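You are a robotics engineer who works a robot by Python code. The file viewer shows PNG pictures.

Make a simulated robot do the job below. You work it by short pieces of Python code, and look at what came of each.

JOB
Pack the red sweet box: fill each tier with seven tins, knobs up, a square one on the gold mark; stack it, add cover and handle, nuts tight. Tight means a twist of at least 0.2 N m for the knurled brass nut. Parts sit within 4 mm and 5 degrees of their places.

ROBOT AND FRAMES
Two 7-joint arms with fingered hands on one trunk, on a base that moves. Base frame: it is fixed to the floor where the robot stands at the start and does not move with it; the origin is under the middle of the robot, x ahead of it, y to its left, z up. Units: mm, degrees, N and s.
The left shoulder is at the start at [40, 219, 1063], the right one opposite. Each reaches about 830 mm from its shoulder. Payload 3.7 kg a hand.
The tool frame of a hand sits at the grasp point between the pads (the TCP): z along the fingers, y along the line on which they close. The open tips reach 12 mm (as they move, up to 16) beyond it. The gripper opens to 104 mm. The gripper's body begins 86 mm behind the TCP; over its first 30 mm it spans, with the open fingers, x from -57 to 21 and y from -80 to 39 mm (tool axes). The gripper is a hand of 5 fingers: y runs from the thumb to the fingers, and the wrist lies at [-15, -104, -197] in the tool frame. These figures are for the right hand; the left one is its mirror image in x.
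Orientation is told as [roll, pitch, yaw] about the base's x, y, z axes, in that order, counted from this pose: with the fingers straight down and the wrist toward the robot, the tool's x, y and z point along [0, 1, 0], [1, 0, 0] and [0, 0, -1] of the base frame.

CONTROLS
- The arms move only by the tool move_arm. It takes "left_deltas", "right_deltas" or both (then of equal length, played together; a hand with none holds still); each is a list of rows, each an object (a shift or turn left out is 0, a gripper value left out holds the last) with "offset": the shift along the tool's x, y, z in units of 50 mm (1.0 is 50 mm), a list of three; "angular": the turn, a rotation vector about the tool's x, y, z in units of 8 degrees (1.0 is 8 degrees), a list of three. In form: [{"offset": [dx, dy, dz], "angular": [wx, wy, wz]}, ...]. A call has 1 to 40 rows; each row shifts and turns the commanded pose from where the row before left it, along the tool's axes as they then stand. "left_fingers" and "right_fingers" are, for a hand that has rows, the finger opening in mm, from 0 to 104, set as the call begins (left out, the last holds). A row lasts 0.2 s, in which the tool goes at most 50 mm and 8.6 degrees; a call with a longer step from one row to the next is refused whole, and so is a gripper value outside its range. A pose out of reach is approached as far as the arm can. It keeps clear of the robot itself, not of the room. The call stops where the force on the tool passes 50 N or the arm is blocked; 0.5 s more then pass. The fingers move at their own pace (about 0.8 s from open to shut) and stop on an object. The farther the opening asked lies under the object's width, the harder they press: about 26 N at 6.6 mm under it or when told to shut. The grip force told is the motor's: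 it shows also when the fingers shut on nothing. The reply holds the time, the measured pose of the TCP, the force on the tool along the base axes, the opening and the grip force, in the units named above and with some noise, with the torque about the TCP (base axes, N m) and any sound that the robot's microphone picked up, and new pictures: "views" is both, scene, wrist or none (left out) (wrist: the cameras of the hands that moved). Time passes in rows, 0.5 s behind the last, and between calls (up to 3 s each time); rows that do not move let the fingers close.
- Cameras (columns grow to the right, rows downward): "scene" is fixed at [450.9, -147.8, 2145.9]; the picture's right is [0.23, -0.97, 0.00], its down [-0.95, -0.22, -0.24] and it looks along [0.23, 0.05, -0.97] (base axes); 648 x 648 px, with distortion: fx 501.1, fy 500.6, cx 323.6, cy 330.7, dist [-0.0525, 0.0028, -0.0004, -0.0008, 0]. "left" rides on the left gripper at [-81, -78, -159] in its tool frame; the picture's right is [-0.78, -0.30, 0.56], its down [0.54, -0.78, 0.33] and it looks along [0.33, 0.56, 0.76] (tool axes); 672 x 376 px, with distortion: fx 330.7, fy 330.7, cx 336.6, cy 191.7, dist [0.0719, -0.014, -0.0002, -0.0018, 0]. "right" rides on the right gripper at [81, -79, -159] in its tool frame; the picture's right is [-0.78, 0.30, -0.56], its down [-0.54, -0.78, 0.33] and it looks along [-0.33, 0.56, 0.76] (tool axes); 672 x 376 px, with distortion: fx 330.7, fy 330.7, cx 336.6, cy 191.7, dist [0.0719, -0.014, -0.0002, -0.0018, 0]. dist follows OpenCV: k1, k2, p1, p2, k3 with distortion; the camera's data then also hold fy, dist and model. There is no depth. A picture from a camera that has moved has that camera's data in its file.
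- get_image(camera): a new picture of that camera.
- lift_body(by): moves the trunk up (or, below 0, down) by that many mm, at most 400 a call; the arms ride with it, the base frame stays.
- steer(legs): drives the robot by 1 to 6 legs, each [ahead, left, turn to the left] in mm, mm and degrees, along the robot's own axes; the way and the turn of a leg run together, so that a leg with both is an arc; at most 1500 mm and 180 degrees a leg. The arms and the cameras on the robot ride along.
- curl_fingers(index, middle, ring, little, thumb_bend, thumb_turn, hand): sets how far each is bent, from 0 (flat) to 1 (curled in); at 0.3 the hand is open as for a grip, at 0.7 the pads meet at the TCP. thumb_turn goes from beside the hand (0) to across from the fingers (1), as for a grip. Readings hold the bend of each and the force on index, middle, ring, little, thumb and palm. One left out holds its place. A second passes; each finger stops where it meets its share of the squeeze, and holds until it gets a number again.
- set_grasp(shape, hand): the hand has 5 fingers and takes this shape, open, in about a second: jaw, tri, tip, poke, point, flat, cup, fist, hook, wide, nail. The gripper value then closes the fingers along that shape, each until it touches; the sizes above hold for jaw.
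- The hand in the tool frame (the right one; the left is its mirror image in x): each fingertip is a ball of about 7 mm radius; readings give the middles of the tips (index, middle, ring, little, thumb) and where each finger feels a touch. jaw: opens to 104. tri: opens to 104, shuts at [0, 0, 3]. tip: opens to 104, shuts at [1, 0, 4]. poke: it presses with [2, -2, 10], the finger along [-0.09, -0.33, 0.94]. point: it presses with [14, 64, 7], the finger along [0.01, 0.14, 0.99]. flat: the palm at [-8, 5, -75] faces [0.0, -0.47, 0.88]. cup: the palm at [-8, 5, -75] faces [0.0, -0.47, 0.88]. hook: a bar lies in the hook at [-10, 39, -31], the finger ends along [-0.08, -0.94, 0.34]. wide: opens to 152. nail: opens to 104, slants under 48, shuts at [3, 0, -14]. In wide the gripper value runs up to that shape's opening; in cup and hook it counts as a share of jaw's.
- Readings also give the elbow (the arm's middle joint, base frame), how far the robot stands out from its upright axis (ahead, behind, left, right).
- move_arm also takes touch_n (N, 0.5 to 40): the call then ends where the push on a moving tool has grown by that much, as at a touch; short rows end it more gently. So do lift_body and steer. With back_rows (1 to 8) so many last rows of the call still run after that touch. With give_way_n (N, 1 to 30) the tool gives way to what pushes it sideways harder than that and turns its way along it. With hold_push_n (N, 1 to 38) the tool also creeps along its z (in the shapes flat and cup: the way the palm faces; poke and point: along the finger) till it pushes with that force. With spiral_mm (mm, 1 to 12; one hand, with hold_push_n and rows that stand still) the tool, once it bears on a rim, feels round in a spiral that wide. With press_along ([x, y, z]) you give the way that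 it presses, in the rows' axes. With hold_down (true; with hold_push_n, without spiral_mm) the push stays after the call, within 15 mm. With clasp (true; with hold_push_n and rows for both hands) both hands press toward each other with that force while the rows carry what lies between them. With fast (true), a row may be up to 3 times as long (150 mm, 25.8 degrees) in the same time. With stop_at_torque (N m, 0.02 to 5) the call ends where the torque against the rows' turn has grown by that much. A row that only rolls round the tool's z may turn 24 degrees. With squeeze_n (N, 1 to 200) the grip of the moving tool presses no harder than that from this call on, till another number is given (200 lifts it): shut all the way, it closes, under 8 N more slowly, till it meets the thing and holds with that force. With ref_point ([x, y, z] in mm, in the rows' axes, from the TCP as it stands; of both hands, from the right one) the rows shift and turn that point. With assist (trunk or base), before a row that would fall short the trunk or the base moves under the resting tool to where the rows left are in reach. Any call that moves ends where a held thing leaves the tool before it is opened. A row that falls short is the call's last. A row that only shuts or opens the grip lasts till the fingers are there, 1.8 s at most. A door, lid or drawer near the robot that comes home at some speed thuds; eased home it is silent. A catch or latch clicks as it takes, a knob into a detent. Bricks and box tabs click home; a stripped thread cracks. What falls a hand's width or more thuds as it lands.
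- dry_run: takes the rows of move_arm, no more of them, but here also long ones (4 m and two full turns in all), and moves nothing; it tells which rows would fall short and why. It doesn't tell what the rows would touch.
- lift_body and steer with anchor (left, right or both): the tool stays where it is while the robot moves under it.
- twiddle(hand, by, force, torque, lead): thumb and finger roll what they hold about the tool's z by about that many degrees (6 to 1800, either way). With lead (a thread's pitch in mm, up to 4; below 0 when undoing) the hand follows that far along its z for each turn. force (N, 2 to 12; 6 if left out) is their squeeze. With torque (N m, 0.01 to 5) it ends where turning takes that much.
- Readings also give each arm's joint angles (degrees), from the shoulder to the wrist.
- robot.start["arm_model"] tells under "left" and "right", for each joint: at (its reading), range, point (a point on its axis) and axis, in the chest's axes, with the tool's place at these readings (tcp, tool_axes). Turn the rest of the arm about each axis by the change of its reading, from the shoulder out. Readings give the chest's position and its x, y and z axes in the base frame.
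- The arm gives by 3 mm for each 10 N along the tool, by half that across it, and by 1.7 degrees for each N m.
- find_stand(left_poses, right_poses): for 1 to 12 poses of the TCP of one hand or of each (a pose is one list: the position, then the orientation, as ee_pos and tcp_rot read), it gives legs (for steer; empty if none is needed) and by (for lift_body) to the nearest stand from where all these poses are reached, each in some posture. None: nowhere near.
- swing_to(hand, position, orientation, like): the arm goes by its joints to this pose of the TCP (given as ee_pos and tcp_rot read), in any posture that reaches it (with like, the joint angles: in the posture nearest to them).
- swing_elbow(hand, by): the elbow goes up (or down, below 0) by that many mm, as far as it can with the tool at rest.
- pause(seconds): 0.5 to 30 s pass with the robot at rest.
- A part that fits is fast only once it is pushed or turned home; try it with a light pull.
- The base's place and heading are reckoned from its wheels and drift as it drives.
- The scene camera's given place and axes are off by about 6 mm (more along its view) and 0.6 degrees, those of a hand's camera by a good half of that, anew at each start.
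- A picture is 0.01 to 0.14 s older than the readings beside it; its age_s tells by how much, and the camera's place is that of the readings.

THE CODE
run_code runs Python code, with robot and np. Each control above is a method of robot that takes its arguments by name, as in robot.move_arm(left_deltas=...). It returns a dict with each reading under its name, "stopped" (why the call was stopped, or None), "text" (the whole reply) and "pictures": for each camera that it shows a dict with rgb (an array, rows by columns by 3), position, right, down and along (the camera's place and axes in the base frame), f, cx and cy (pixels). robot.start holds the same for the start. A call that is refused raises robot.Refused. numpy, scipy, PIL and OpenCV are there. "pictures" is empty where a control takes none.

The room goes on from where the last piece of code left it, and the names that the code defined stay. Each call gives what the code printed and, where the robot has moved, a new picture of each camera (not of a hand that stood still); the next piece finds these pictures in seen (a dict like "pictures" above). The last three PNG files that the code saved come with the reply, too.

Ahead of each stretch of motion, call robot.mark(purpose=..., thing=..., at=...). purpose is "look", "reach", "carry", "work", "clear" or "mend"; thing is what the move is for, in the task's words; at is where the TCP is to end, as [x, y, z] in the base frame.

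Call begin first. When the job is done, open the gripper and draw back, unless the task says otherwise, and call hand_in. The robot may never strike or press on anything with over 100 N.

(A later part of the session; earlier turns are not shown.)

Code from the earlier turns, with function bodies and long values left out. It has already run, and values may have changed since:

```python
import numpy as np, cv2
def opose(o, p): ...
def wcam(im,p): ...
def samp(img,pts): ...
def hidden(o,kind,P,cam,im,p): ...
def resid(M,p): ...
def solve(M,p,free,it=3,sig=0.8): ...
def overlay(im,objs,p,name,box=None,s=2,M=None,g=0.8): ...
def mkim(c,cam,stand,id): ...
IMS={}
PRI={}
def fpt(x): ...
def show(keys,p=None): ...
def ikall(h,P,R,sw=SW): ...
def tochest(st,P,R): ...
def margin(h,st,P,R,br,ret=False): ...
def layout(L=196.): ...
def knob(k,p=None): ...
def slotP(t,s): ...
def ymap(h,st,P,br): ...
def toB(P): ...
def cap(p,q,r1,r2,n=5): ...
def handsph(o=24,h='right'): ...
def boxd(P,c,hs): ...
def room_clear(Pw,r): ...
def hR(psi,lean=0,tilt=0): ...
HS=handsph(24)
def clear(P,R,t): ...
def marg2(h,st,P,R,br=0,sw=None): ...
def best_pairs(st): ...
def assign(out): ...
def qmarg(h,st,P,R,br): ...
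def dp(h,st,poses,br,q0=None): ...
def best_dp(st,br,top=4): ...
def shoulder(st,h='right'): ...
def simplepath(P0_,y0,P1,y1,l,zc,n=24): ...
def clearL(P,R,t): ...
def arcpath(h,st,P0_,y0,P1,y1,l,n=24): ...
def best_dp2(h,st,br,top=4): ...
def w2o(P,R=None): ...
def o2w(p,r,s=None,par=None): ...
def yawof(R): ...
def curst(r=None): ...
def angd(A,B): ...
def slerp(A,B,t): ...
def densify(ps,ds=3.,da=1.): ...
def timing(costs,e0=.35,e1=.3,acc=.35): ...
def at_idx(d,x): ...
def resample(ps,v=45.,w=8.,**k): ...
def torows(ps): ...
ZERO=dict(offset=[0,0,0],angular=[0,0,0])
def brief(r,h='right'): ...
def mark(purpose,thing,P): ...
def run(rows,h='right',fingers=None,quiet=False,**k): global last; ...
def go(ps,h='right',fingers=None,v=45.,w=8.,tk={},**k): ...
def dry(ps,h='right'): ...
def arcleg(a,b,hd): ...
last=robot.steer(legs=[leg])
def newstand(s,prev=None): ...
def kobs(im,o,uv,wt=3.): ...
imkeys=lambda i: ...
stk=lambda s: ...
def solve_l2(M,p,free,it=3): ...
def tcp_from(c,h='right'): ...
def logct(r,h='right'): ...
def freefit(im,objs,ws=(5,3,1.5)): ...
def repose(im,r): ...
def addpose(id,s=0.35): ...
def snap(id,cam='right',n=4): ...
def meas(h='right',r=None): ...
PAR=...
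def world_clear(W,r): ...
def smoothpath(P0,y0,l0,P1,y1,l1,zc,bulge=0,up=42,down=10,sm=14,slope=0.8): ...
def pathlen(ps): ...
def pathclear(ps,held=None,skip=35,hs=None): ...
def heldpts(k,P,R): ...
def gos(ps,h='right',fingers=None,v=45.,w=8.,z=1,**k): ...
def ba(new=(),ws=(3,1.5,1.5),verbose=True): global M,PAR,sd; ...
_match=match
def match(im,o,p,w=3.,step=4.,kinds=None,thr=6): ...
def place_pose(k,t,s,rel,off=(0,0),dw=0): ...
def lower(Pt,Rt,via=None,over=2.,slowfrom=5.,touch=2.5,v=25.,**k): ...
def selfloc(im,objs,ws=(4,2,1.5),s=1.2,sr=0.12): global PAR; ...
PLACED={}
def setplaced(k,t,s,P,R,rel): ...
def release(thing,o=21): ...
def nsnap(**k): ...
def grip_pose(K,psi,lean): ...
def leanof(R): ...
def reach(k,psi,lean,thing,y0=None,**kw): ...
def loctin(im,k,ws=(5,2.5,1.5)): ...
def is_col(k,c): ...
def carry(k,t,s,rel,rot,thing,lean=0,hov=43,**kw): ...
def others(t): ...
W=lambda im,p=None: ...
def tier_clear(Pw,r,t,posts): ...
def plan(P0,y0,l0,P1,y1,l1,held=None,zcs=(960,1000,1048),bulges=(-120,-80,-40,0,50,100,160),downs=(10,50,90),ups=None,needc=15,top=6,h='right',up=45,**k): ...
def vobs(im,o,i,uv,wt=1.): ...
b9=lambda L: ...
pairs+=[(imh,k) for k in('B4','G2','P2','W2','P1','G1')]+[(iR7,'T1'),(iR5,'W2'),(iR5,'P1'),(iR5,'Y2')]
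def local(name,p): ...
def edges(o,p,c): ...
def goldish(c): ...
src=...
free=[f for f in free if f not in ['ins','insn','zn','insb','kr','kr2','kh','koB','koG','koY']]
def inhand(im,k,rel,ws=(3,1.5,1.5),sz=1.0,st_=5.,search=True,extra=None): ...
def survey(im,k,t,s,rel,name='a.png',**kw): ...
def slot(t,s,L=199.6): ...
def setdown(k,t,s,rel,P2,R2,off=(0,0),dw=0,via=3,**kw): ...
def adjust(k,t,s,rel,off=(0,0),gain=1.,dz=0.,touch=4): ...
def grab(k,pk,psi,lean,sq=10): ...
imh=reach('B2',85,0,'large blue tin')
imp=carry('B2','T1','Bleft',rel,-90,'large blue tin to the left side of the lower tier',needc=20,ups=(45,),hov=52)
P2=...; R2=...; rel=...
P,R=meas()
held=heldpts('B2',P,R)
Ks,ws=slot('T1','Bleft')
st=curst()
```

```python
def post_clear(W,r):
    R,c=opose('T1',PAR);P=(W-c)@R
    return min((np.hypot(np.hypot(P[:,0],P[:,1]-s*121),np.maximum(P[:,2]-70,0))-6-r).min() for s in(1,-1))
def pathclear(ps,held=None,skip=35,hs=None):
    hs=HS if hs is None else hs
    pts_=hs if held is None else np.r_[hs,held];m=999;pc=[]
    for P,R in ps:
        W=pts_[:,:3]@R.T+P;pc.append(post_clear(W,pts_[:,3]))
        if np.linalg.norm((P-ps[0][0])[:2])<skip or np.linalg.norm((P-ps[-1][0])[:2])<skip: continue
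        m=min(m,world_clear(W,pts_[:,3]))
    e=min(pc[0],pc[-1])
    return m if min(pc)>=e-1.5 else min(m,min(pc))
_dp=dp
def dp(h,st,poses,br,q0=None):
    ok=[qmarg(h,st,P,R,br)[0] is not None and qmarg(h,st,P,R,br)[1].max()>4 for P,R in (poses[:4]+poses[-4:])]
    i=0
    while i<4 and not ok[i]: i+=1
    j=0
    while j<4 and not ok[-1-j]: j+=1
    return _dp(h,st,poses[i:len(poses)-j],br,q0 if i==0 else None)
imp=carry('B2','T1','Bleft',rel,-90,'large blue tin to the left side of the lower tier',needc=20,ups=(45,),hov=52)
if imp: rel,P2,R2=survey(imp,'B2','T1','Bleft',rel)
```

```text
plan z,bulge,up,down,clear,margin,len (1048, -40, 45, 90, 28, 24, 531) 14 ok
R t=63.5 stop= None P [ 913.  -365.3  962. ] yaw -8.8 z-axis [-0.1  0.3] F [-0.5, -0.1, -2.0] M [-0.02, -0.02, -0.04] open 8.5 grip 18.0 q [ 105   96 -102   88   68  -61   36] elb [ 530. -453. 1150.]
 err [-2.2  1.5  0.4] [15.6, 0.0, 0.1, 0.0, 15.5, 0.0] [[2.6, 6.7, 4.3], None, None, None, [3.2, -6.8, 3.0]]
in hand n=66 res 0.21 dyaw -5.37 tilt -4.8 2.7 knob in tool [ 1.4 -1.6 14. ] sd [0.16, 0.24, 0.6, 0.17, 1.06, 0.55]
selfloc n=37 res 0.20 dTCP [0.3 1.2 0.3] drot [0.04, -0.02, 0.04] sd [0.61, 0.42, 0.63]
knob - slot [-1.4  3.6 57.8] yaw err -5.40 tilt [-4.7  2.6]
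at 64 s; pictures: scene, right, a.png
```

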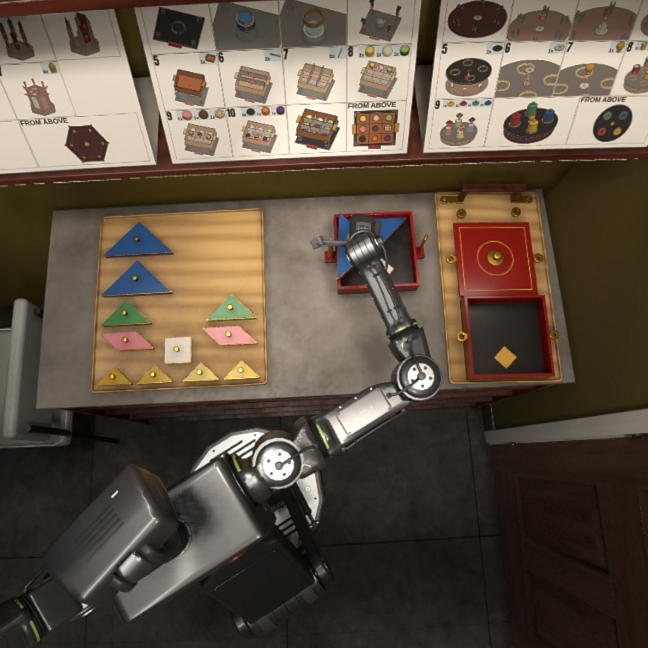

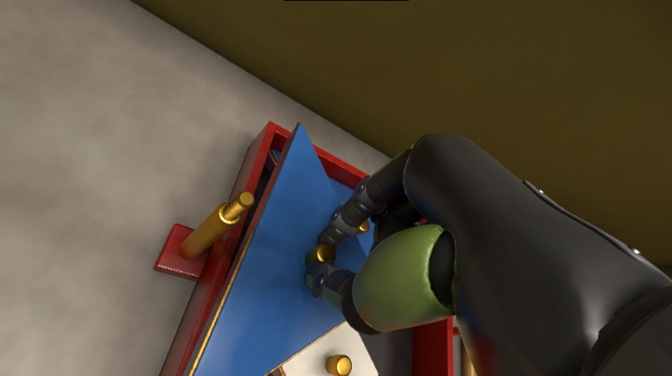

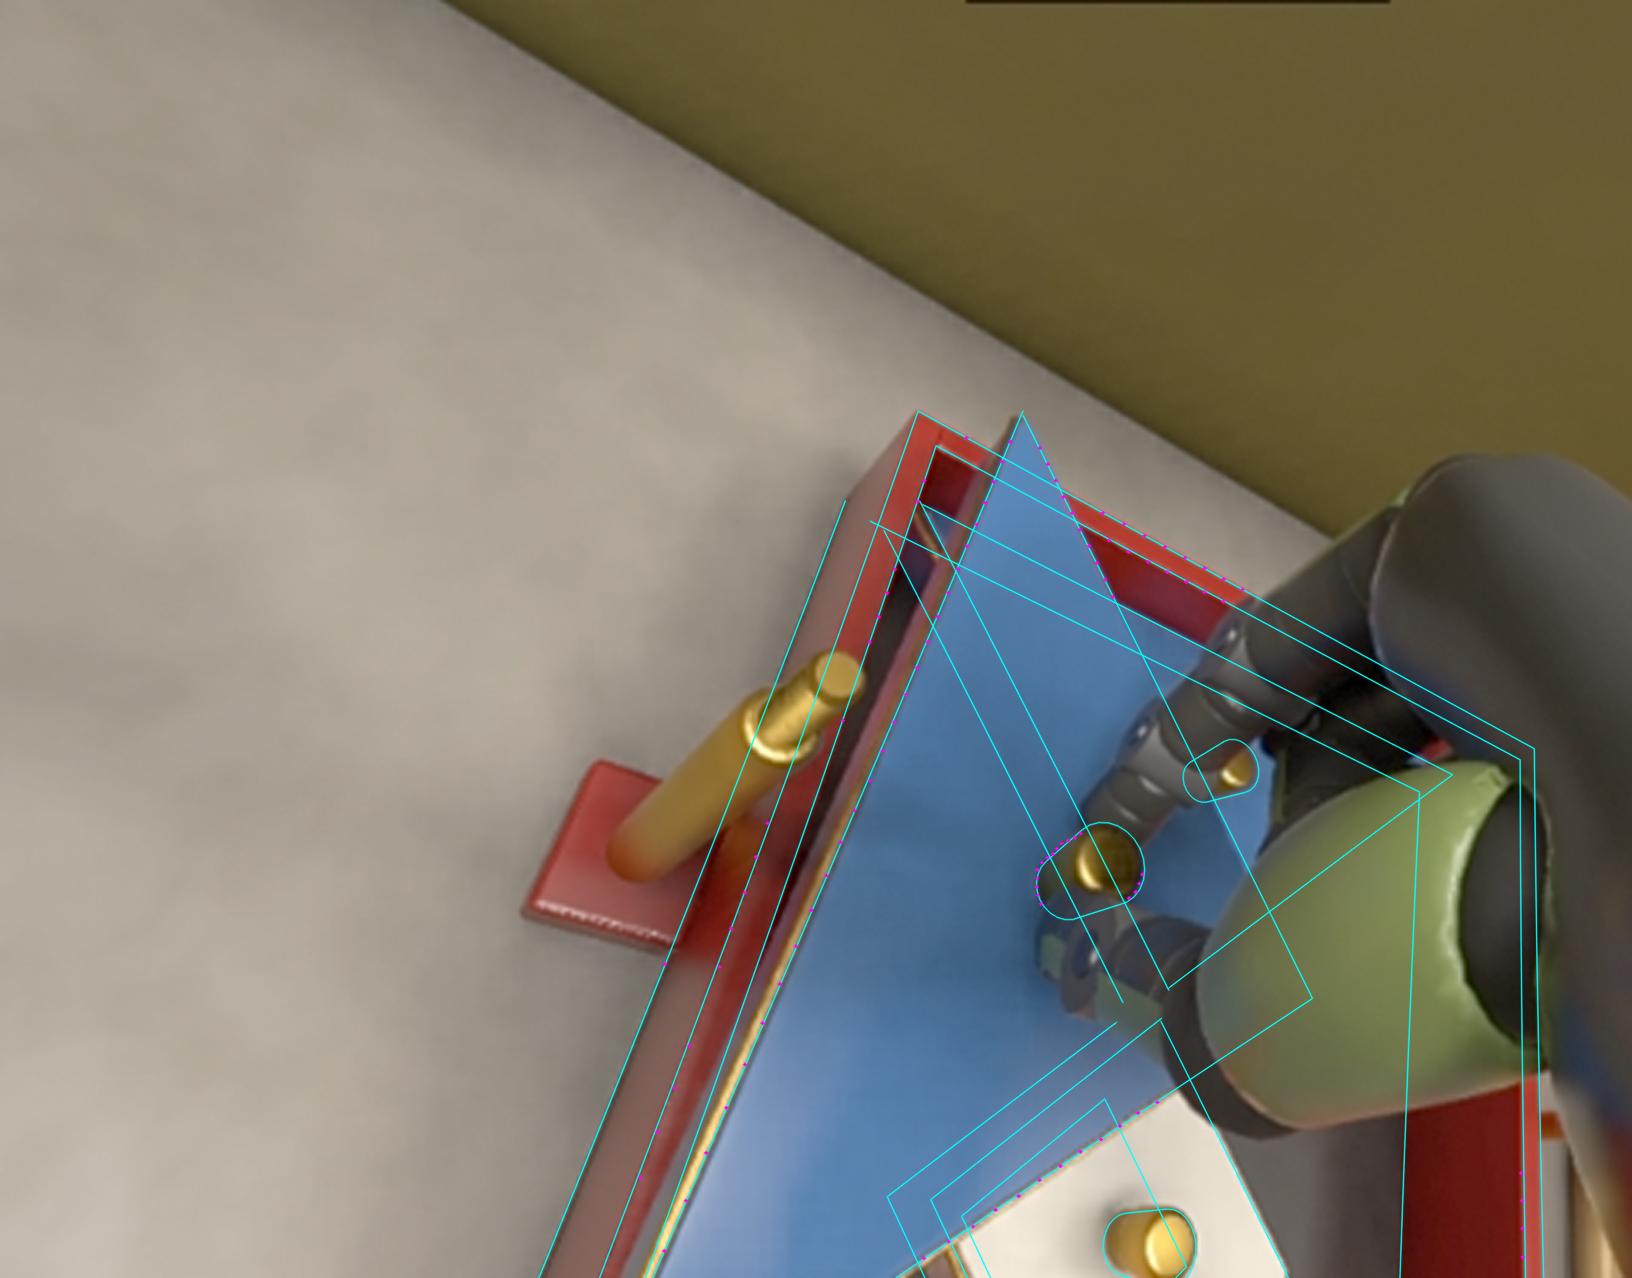

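```python
def approach(k,t,s,rel,P2,R2,off=(0,0),dz=25,via=4):
    Pt,Rt,cen,ws=place_pose(k,t,s,rel,off,0);P,R=meas();Pt=Pt+(P-P2)+[0,0,dz];Rt=R@R2.T@Rt
    print('to',Pt-P,'turn %.1f'%angd(R,Rt),'hand clear at end %.1f'%clear(Pt-[0,0,dz],Rt,t))
    ps=resample([(P,R),(np.array([Pt[0],Pt[1],P[2]-via]),Rt),(Pt,Rt)],12,3,e0=.5,e1=.25,acc=.4)
    run(torows(ps),touch_n=4);print(' at',meas()[0]-Pt);return nsnap()
im2=approach('B2','T1','Bleft',rel,P2,R2,off=(0.5,-3),via=8)
rel,P2,R2=survey(im2,'B2','T1','Bleft',rel)
```

```text
to [  1.5  -7.7 -32.9] turn 7.7 hand clear at end 39.1
R t=65.8 stop= None P [ 915.7 -373.7  929. ] yaw -3.4 z-axis [2.  5.1] F [-0.2, -0.7, -0.9] M [-0.03, 0.03, -0.01] open 8.5 grip 18.2 q [ 102   99 -107   85   77  -47   26] elb [ 517. -461. 1147.]
 at [ 1.1 -0.7 -0.1]
in hand n=84 res 0.22 dyaw -0.78 tilt 6.3 3.4 knob in tool [ 2.6 -2.6 12.3] sd [0.15, 0.1, 0.48, 0.13, 0.35, 0.45]
selfloc n=28 res 0.35 dTCP [ 0.1  1.8 -0.3] drot [0.11, 0.0, 0.05] sd [0.65, 0.46, 0.65]
knob - slot [ 0.4 -2.1 26.2] yaw err -0.98 tilt [6.4 3.4]
at 66 s; pictures: scene, right, a.png
```

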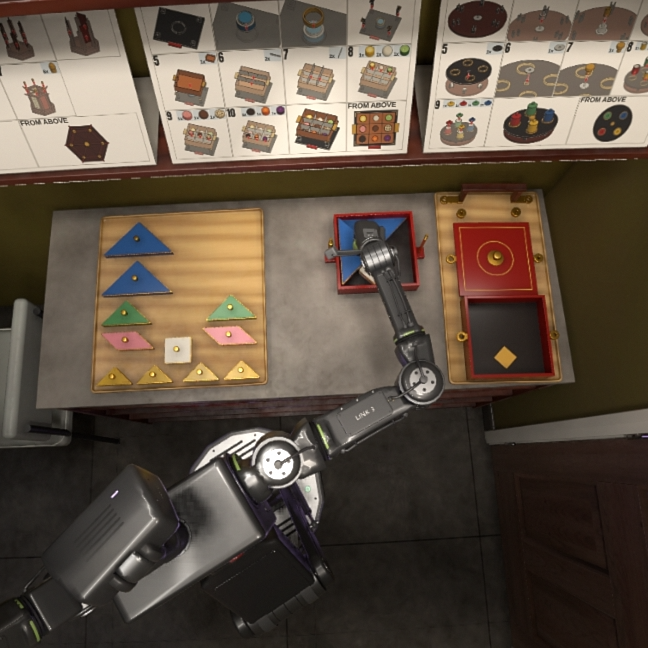

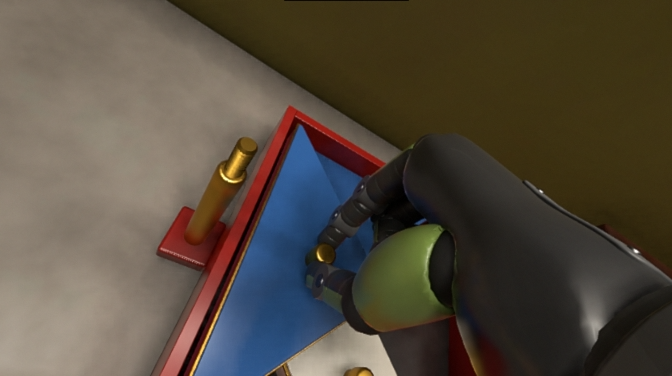

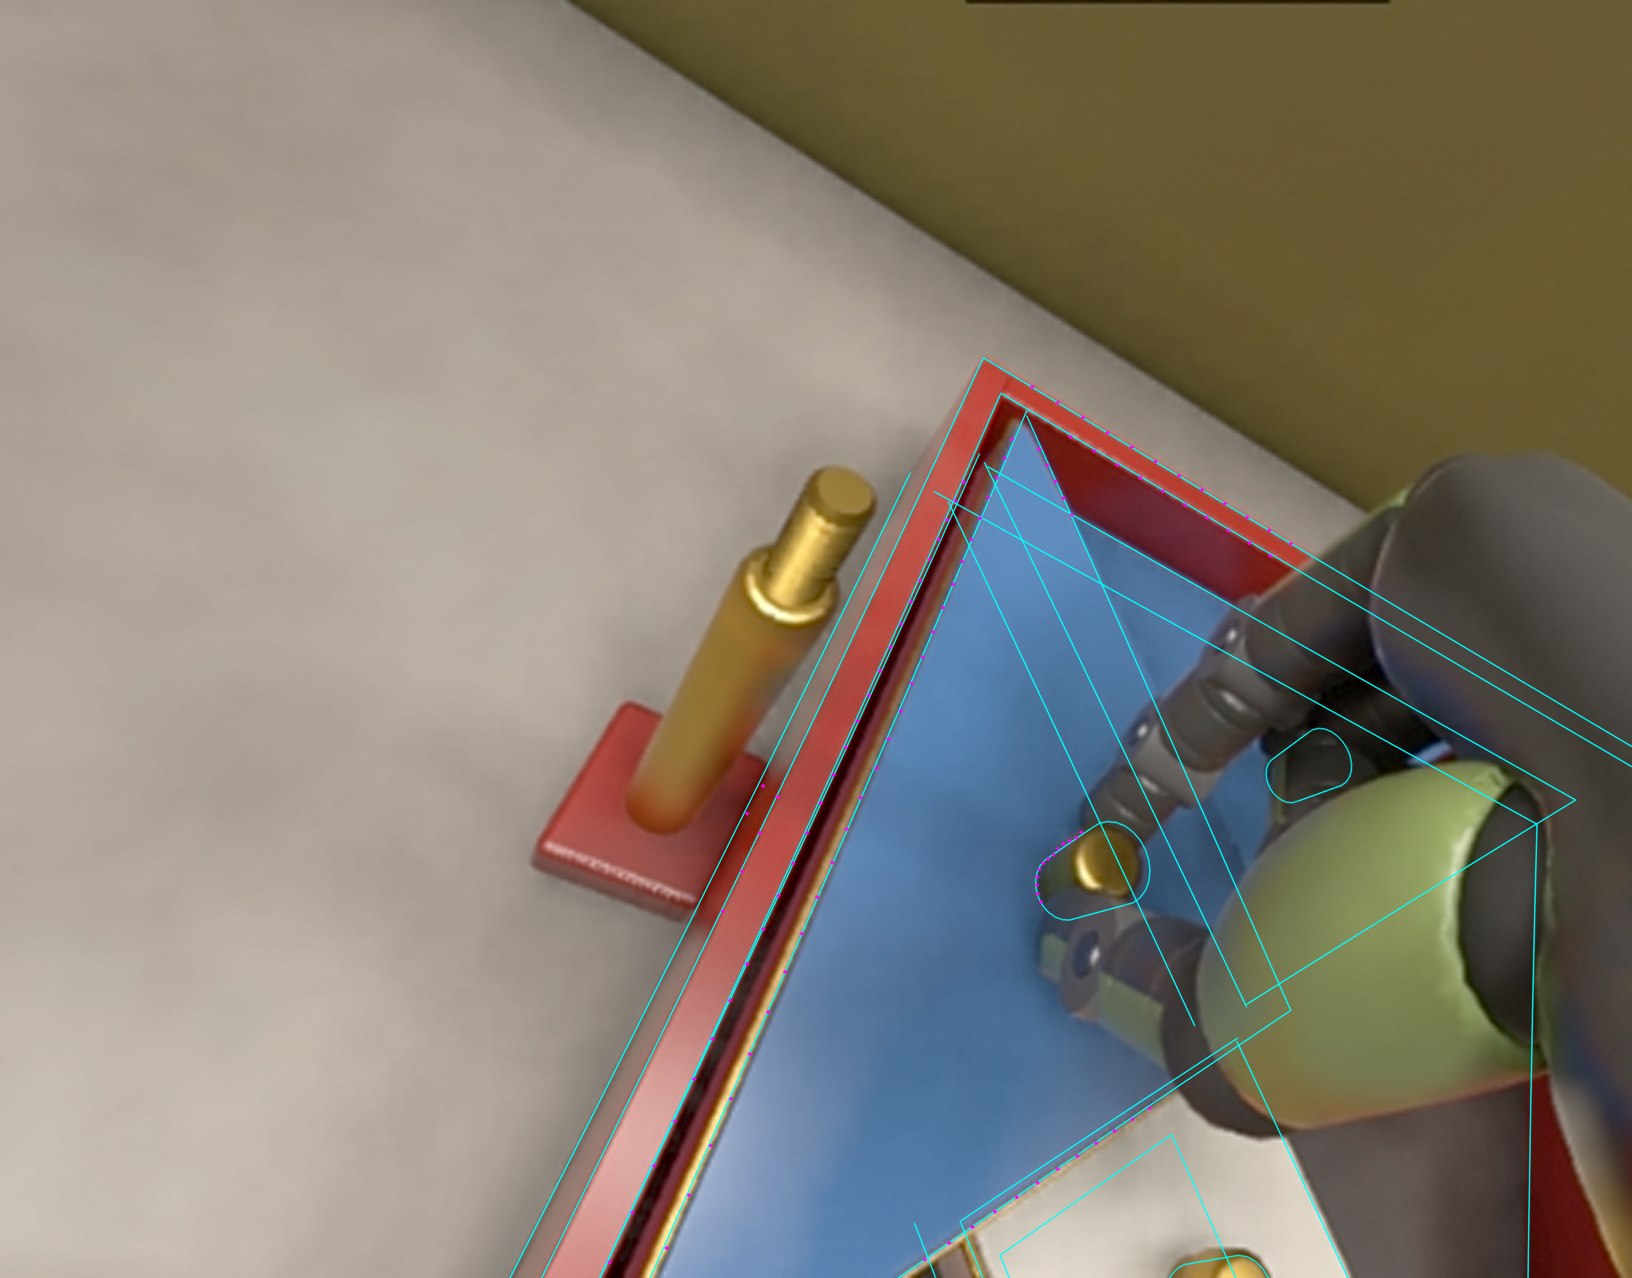

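```python
def match(im,o,p,w=3.,step=4.,kinds=None,thr=6):
    if kinds is None and o[0]=='T' and im.get('nomark'): kinds=im.get('kinds',('rimo_n','rimo_f','rimi_n','rimi_f','bot','floor'))
    if kinds is None and o[0]!='T' and (im.get('notbot') or '_p' in o or im['id'] in('S0','R0','L0','R1','R2','L2')): kinds=('near','far','knob')
    return _match(im,o,p,w,step,kinds,thr)
def addba(im,objs,s=0.6):
    global free
    for o in objs: pairs.append((im,o))
    for f in 'xyz': PRI[im['id']+'.'+f]=(0,s)
    free=list(dict.fromkeys(free+imkeys(im['id'])))
print([(k,meas(r=v['r'])[0].round()) for k,v in IMS.items() if k[0]=='R' and len(k)>2])
new=[]
for i in('R13','R14','R15','R18','R19'):
    IMS[i]['kinds']=('rimo_n','rimo_f','rimi_n','rimi_f');addba(IMS[i],['T1']);new.append(i)
addba(IMS['R16'],['B2','B1']);new.append('R16')
ba(new,ws=(3,1.5))
for i in new: show(imkeys(i))
P,R=meas(r=IMS['R17']['r']);Rw,t=opose('B2',PAR);rel=inhand(IMS['R17'],'B2',(R.T@(t-P),R.T@Rw),sz=0.6,st_=0.6,search=False)
imp['notbot']=True;rel=inhand(imp,'B2',rel);im2['notbot']=True
rel,P2,R2=survey(im2,'B2','T1','Bleft',rel,search=False,st_=1.5,sz=0.5)
```

```text
[('R11', array([867.,  -9., 927.])), ('R12', array([869.,  -6., 899.])), ('R13', array([ 975., -427.,  951.])), ('R14', array([ 971., -427.,  903.])), ('R15', array([ 972., -428.,  901.])), ('R16', array([983.,  -4., 929.])), ('R17', array([984.,  -7., 900.])), ('R18', array([ 913., -365.,  962.])), ('R19', array([ 916., -374.,  929.]))]
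BA 6477 0.309
rc.x=1.02(0.98)  rc.y=-0.88(0.70)  rc.z=0.36(1.40)  rc.rx=0.20(0.07)  rc.ry=0.21(0.05)  rc.rz=-0.16(0.08)
L=199.07(0.27)  ins=2.33(0.00)  kr=7.05(0.00)  kh=15.81(0.00)  wo=106.91(0.24)  wi=100.23(0.23)  HT1=47.27(0.68)  DT1=41.06(0.21)  DT2=41.47(1.29)  mk=30.50(0.57)  mc=50.40(0.60)  ztin=887.29(1.85)  koB=8.25(0.00)  koG=5.74(0.00)  koY=4.42(0.00)  insn=1.88(0.00)  zn=-0.18(0.00)  kr2=5.77(0.00)
s1.a=-1.20(0.90)  s1.b=0.72(1.06)  s1.w=0.23(0.08)
T1.a=914.31(1.10)  T1.b=-424.17(1.32)  T1.z=911.82(1.89)  T1.w=0.52(0.14)
T2.a=665.38(1.52)  T2.b=-752.17(1.90)  T2.z=910.01(4.23)  T2.w=-1.40(0.27)
R13.x=-0.23(0.42)  R13.y=-0.19(0.43)  R13.z=-0.02(0.60)  R13.rx=-0.01(0.08)  R13.ry=0.01(0.08)  R13.rz=-0.03(0.07)
R14.x=-0.68(0.38)  R14.y=-0.07(0.56)  R14.z=-0.20(0.52)  R14.rx=-0.01(0.07)  R14.ry=0.04(0.08)  R14.rz=0.01(0.06)
R15.x=0.77(0.38)  R15.y=-0.11(0.58)  R15.z=0.31(0.55)  R15.rx=-0.02(0.08)  R15.ry=-0.04(0.08)  R15.rz=0.01(0.06)
R18.x=0.23(0.48)  R18.y=0.89(0.39)  R18.z=0.24(0.50)  R18.rx=0.03(0.07)  R18.ry=-0.02(0.07)  R18.rz=0.02(0.07)
R19.x=-0.07(0.51)  R19.y=-0.48(0.45)  R19.z=-0.05(0.51)  R19.rx=-0.03(0.08)  R19.ry=0.01(0.07)  R19.rz=-0.01(0.08)
R16.x=-0.37(0.43)  R16.y=0.08(0.43)  R16.z=0.03(0.39)  R16.rx=0.07(0.06)  R16.ry=0.04(0.07)  R16.rz=0.00(0.07)
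in hand n=97 res 0.25 dyaw 3.58 tilt 0.1 -0.7 knob in tool [ 0.8 -1.9 12.7] sd [0.12, 0.17, 0.3, 0.14, 0.35, 0.25]
in hand n=66 res 0.21 dyaw -5.36 tilt -4.8 2.6 knob in tool [ 1.7 -1.5 13.7] sd [0.16, 0.24, 0.6, 0.17, 1.06, 0.55]
in hand n=60 res 0.23 dyaw -0.09 tilt -0.5 0.3 knob in tool [ 1.5 -1.6 13.8] sd [0.16, 0.14, 0.4, 0.13, 0.94, 0.47]
selfloc n=28 res 0.33 dTCP [ 0.   1.7 -0.3] drot [0.1, 0.01, 0.05] sd [0.65, 0.46, 0.65]
knob - slot [ 1.1 -3.2 24.4] yaw err -0.14 tilt [-0.4  0.3]
at 66 s; pictures: a.png
```

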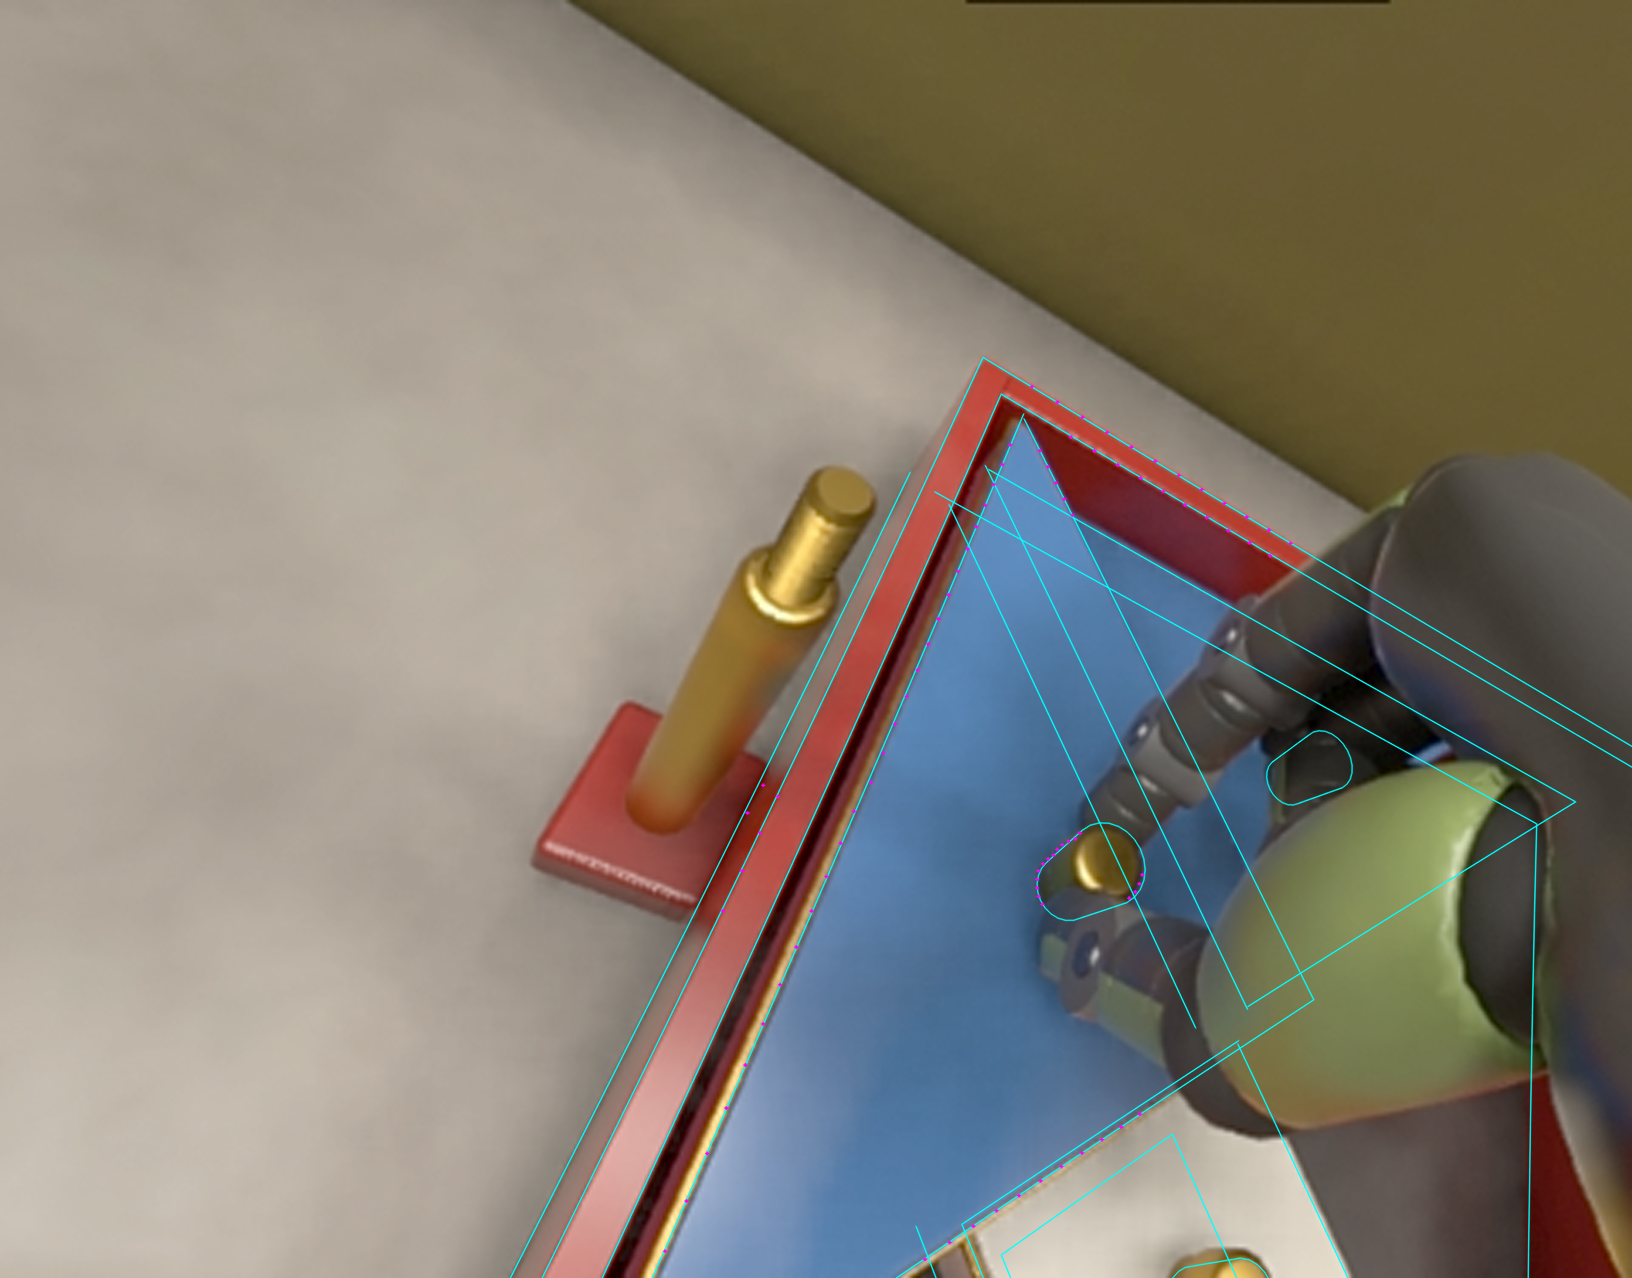

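```python
src=src.replace("elif kind in('rimo_f','bot','floor','rimi_n'): ok=is_col('T',ci) and not is_col('T',co)",
"elif kind in('rimo_f','bot','floor'): ok=is_col('T',ci) and not is_col('T',co)\n                elif kind=='rimi_n': ok=is_col('T',ci) and (not is_col('T',co) or co.sum()<0.65*ci.sum())").replace("elif kind in('rimo_n','rimi_f'): ok=is_col('T',ci) and is_col('T',co)","elif kind=='rimi_f': ok=is_col('T',ci) and is_col('T',co)\n                elif kind=='rimo_n': ok=is_col('T',ci)")
exec(src)
RELP={}
def setplaced(k,t,s,P,R,rel):
    o=k+'_p';c=P+R@rel[0];Rw=R@rel[1];Rt,ct=opose(t,PAR);l=Rt.T@(c-ct)
    RELP[o]=(t,l[0],l[1],np.degrees(np.arctan2(Rw[1,0],Rw[0,0]))-PAR[t+'.w']);PLACED[t,s]=o;syncplaced()
def syncplaced():
    for o,(t,a,b,w) in RELP.items():
        Rt,ct=opose(t,PAR);c=ct+Rt@[a,b,-PAR['D'+t]+PAR['th']];PAR.update({o+'.a':c[0],o+'.b':c[1],o+'.z':c[2],o+'.w':w+PAR[t+'.w']})
RELP['W1_p']=('T1',-49.9+0.6,0.9,45.);RELP['B4_p']=('T1',2*99.8/3+1.1,-0.3,180.);syncplaced()
_ba=ba
def ba(*a,**k): _ba(*a,**k);syncplaced()
rel,P2,R2=survey(im2,'B2','T1','Bleft',rel,search=False,st_=1.5,sz=0.5)
im2=setdown('B2','T1','Bleft',rel,P2,R2,off=(1.0,0.5),via=0,v=8);im2['notbot']=True
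rel,P2,R2=survey(im2,'B2','T1','Bleft',rel,st_=3)
```

```text
in hand n=59 res 0.23 dyaw 0.01 tilt -0.7 0.2 knob in tool [ 1.5 -1.6 13.8] sd [0.17, 0.14, 0.4, 0.12, 0.95, 0.47]
selfloc n=50 res 0.32 dTCP [ 0.   1.7 -0.2] drot [0.1, 0.0, 0.04] sd [0.65, 0.39, 0.65]
knob - slot [ 1.1 -3.3 24.3] yaw err -0.14 tilt [-0.6  0.2]
to [ -0.2   3.6 -24.3] turn 0.7 hand clear 36.5
R t=68.0 stop= None P [ 915.7 -368.2  905. ] yaw -3.4 z-axis [2.5 5.8] F [0.6, -0.7, 0.3] M [0.01, 0.03, 0.0] open 8.5 grip 18.0 q [ 100   98 -110   85   77  -42   28] elb [ 519. -460. 1148.]
 at [0.  1.6 0.3] [15.9, 0.1, 0.1, 0.0, 15.5, 0.0]
in hand n=64 res 0.23 dyaw -0.63 tilt 2.0 3.2 knob in tool [-0.5  0.4 14.4] sd [0.13, 0.2, 0.82, 0.17, 0.58, 0.69]
selfloc n=31 res 0.49 dTCP [-0.3  0.4 -0.4] drot [0.03, 0.03, 0.01] sd [0.67, 0.45, 0.62]
knob - slot [ 2.7 -1.1 -0.5] yaw err -0.74 tilt [2.  3.3]
at 68 s; pictures: scene, right, a.png
```

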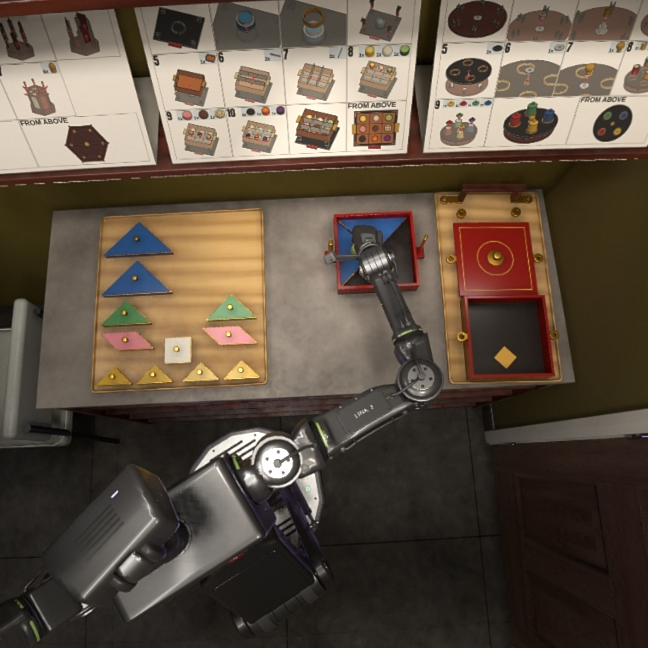

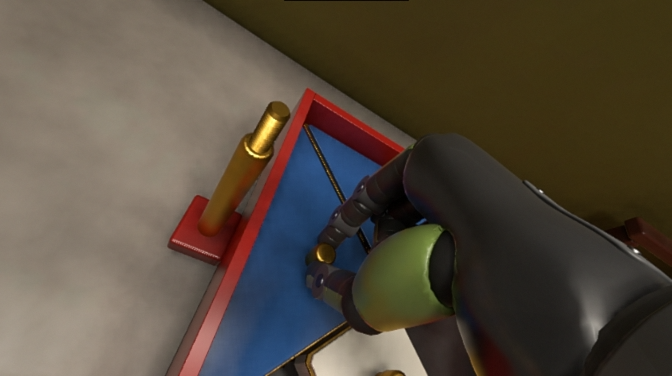

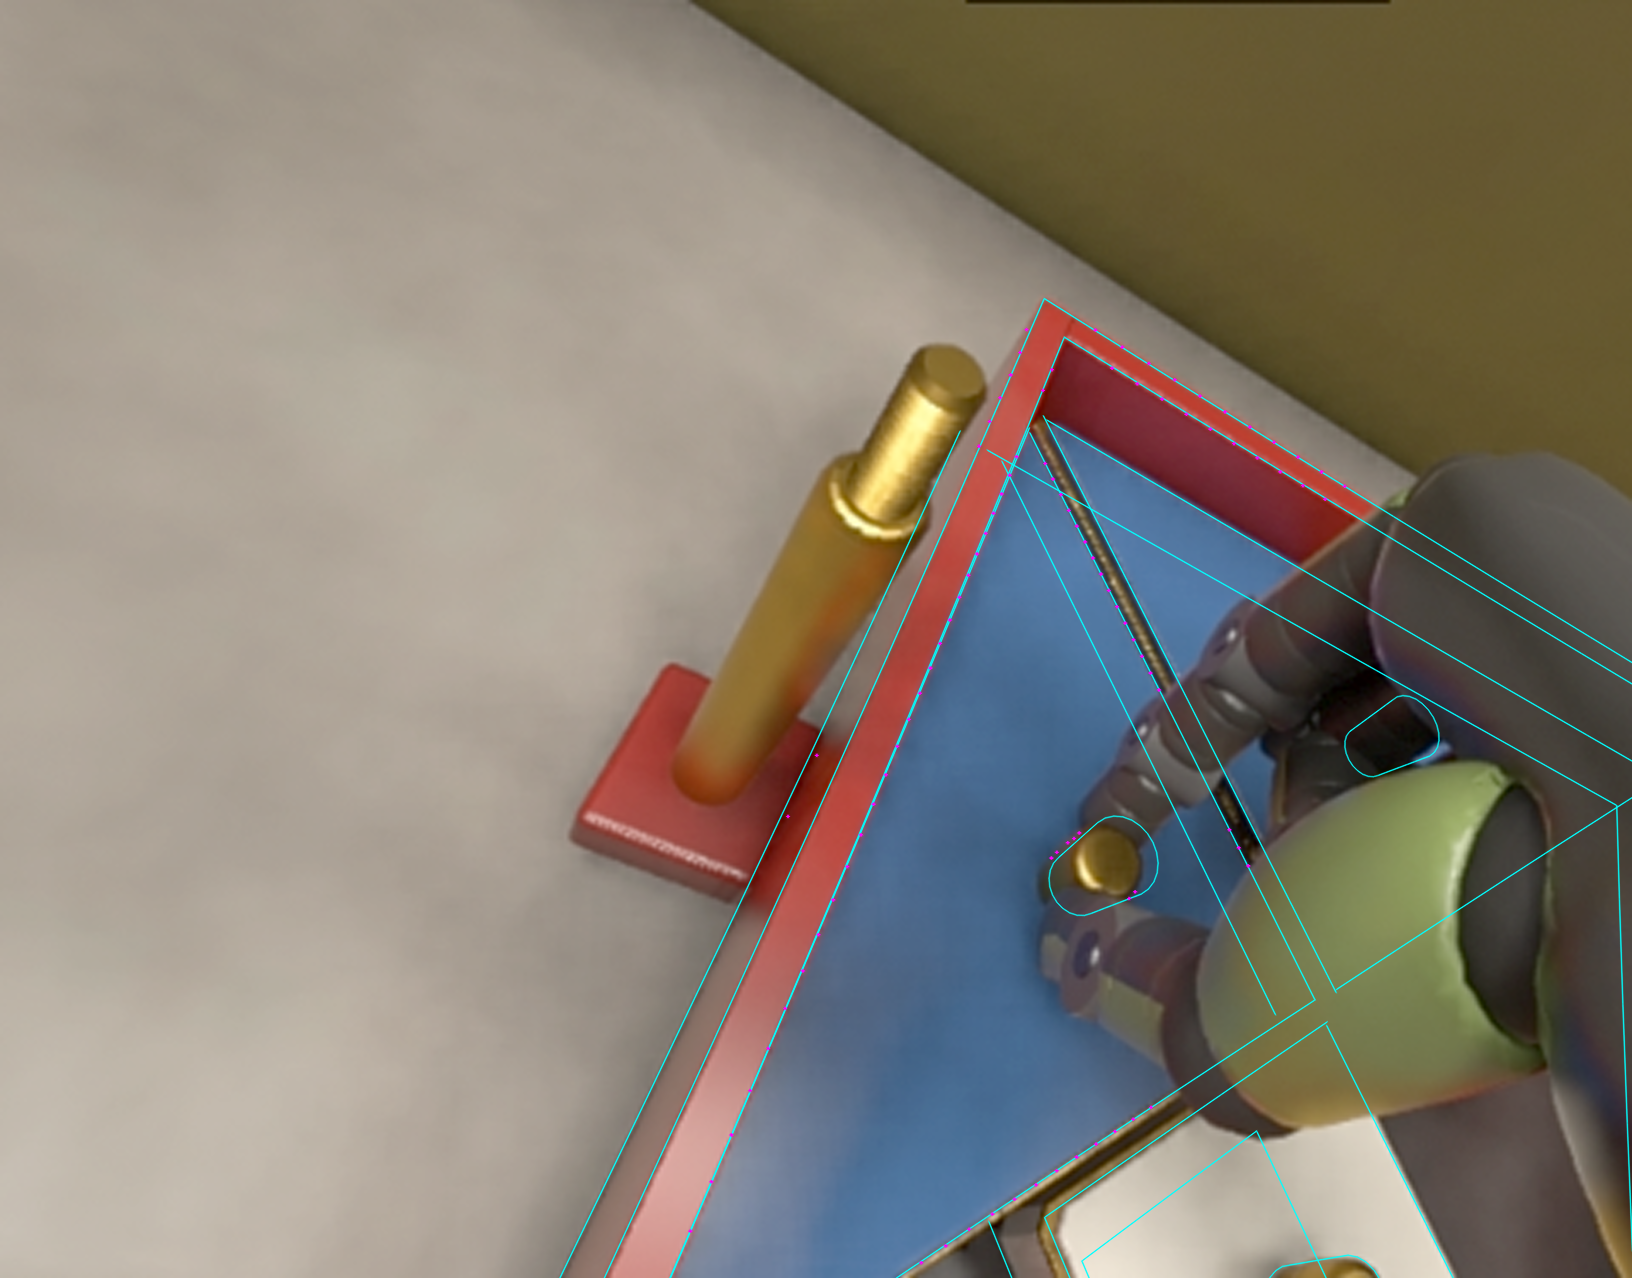

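```python
_hidden=hidden
def hidden(o,kind,P,cam,im,p):
    if o[0] in 'BGYWP':
        for t in('T1','T2'):
            R,c=opose(t,p);pl=(P-c)@R
            if np.abs(pl[:2]).max()<108 and -60<pl[2]<2:
                cl=(cam-c)@R;x=pl+(cl-pl)*(-pl[2]/(cl[2]-pl[2]))
                return np.abs(x[:2]).max()>p['wi']-2.5 or (kind=='tbot')
        return False
    return _hidden(o,kind,P,cam,im,p)
P,R=meas(r=IMS['R19']['r']);rel0=inhand(IMS['R19'],'B2',inhand(imp,'B2',inhand(IMS['R17'],'B2',(lambda P,R,Rw,t:(R.T@(t-P),R.T@Rw))(*meas(r=IMS['R17']['r']),*opose('B2',PAR)),sz=0.6,st_=0.6,search=False)),search=False,st_=1.5,sz=.5)
rel,P2,R2=survey(im2,'B2','T1','Bleft',rel0,st_=1.,sz=0.6,search=False)
```

```text
in hand n=97 res 0.25 dyaw 3.58 tilt 0.1 -0.7 knob in tool [ 0.8 -1.9 12.7] sd [0.12, 0.17, 0.3, 0.14, 0.35, 0.25]
in hand n=66 res 0.21 dyaw -5.36 tilt -4.8 2.6 knob in tool [ 1.7 -1.5 13.7] sd [0.16, 0.24, 0.6, 0.17, 1.06, 0.55]
in hand n=60 res 0.23 dyaw -0.09 tilt -0.5 0.3 knob in tool [ 1.5 -1.6 13.8] sd [0.16, 0.14, 0.4, 0.13, 0.94, 0.47]
in hand n=46 res 0.11 dyaw 0.19 tilt -0.2 -0.4 knob in tool [ 1.7 -1.7 13.6] sd [0.24, 0.27, 0.49, 0.29, 0.45, 0.5]
selfloc n=27 res 0.11 dTCP [-0.3  0.4 -0.4] drot [0.02, 0.04, 0.02] sd [0.67, 0.47, 0.62]
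knob - slot [0.6 1.  0.5] yaw err 0.14 tilt [-0.2 -0.3]
at 68 s; pictures: a.png
```

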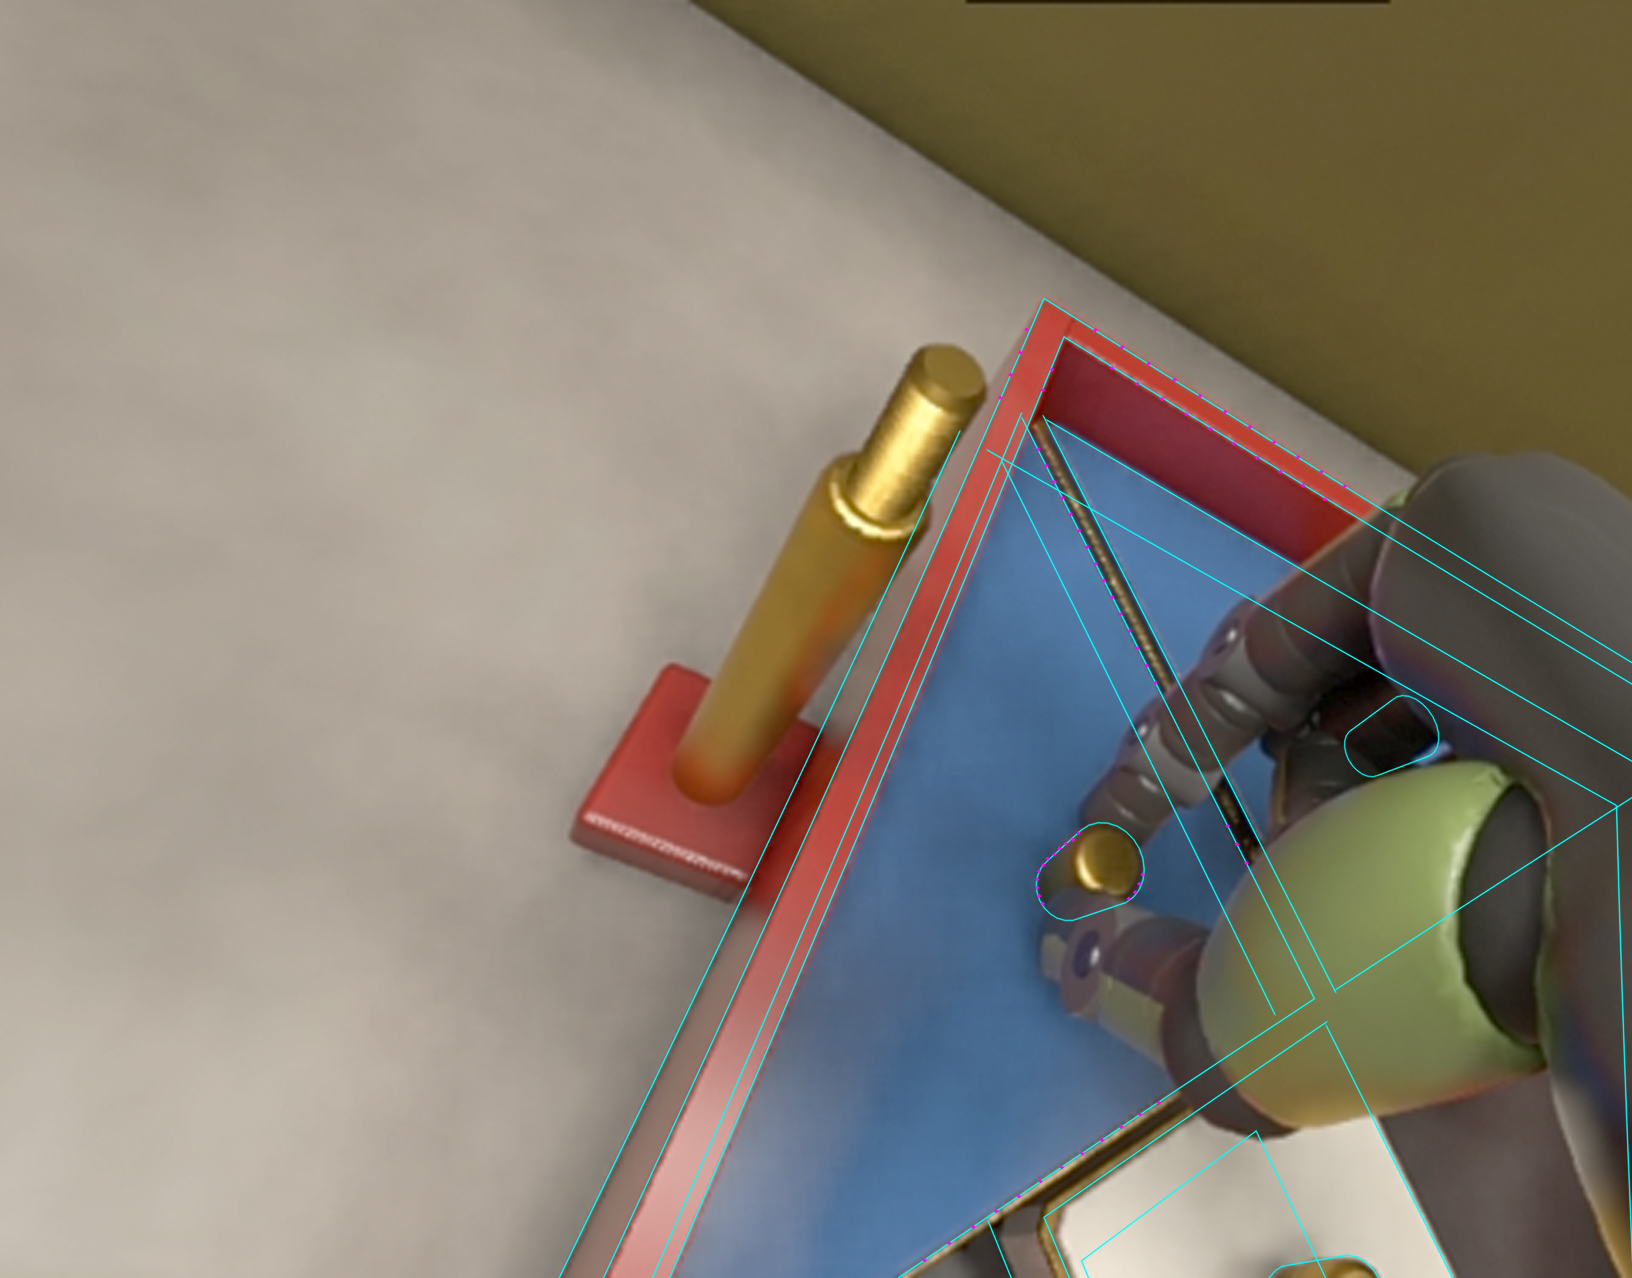

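```python
setplaced('B2','T1','Bleft',P2,R2,rel)
release('large blue tin',17)
imh=reach('G2',90,-15,'green tin')
if imh:
    pk=loctin(imh,'G2')
    if np.linalg.norm(knob('G2',pk)-knob('G2'))<4: rel=grab('G2',pk,90,-15,sq=14)
```

```text
open 17.8 [0.5, 0.5, -0.7]
plan z,bulge,up,down,clear,margin,len (960, -120, 30, 10, 28, 13, 500) 13 ok
R t=73.8 stop= None P [770.9 -33.9 929.1] yaw 89.8 z-axis [14.7  0.1] F [-0.9, 0.1, 0.0] M [-0.01, -0.01, -0.03] open 22.8 grip 0.0 q [  96   79 -104  117   91  -43  -29] elb [ 604. -399. 1166.]
 err [-1.9 -1.1 -1.7]
tin G2 n=142 res 0.22 moved [-0.8 -0.5  0. ] yaw 0.84 [0.08, 0.13, 0.14]
at knob err [1.5 1.1 2. ] [0.3, -0.1, 0.5]
R t=77.2 stop= stopped in row 3 (right hand): the held thing left the tool; the commanded pose is now the measured one P [773.4 -32.1 902.7] yaw 90.2 z-axis [14.5  0.2] F [-0.3, 0.9, -0.2] M [-0.04, 0.0, -0.02] open 0.0 grip 12.8 q [  93   78 -106  115   89  -39  -30] elb [ 610. -396. 1160.]
touch None [1.9, 2.8, 3.7] [-8.0, -3.6, 2.3]
in hand n=21 res 0.40 dyaw 0.99 tilt 0.1 0.1 knob in tool [ 5.3  0.1 14.6] sd [0.79, 0.87, 0.59, 0.33, 0.6, 0.6]
at 77 s; pictures: scene, right, a.png, b.png
```

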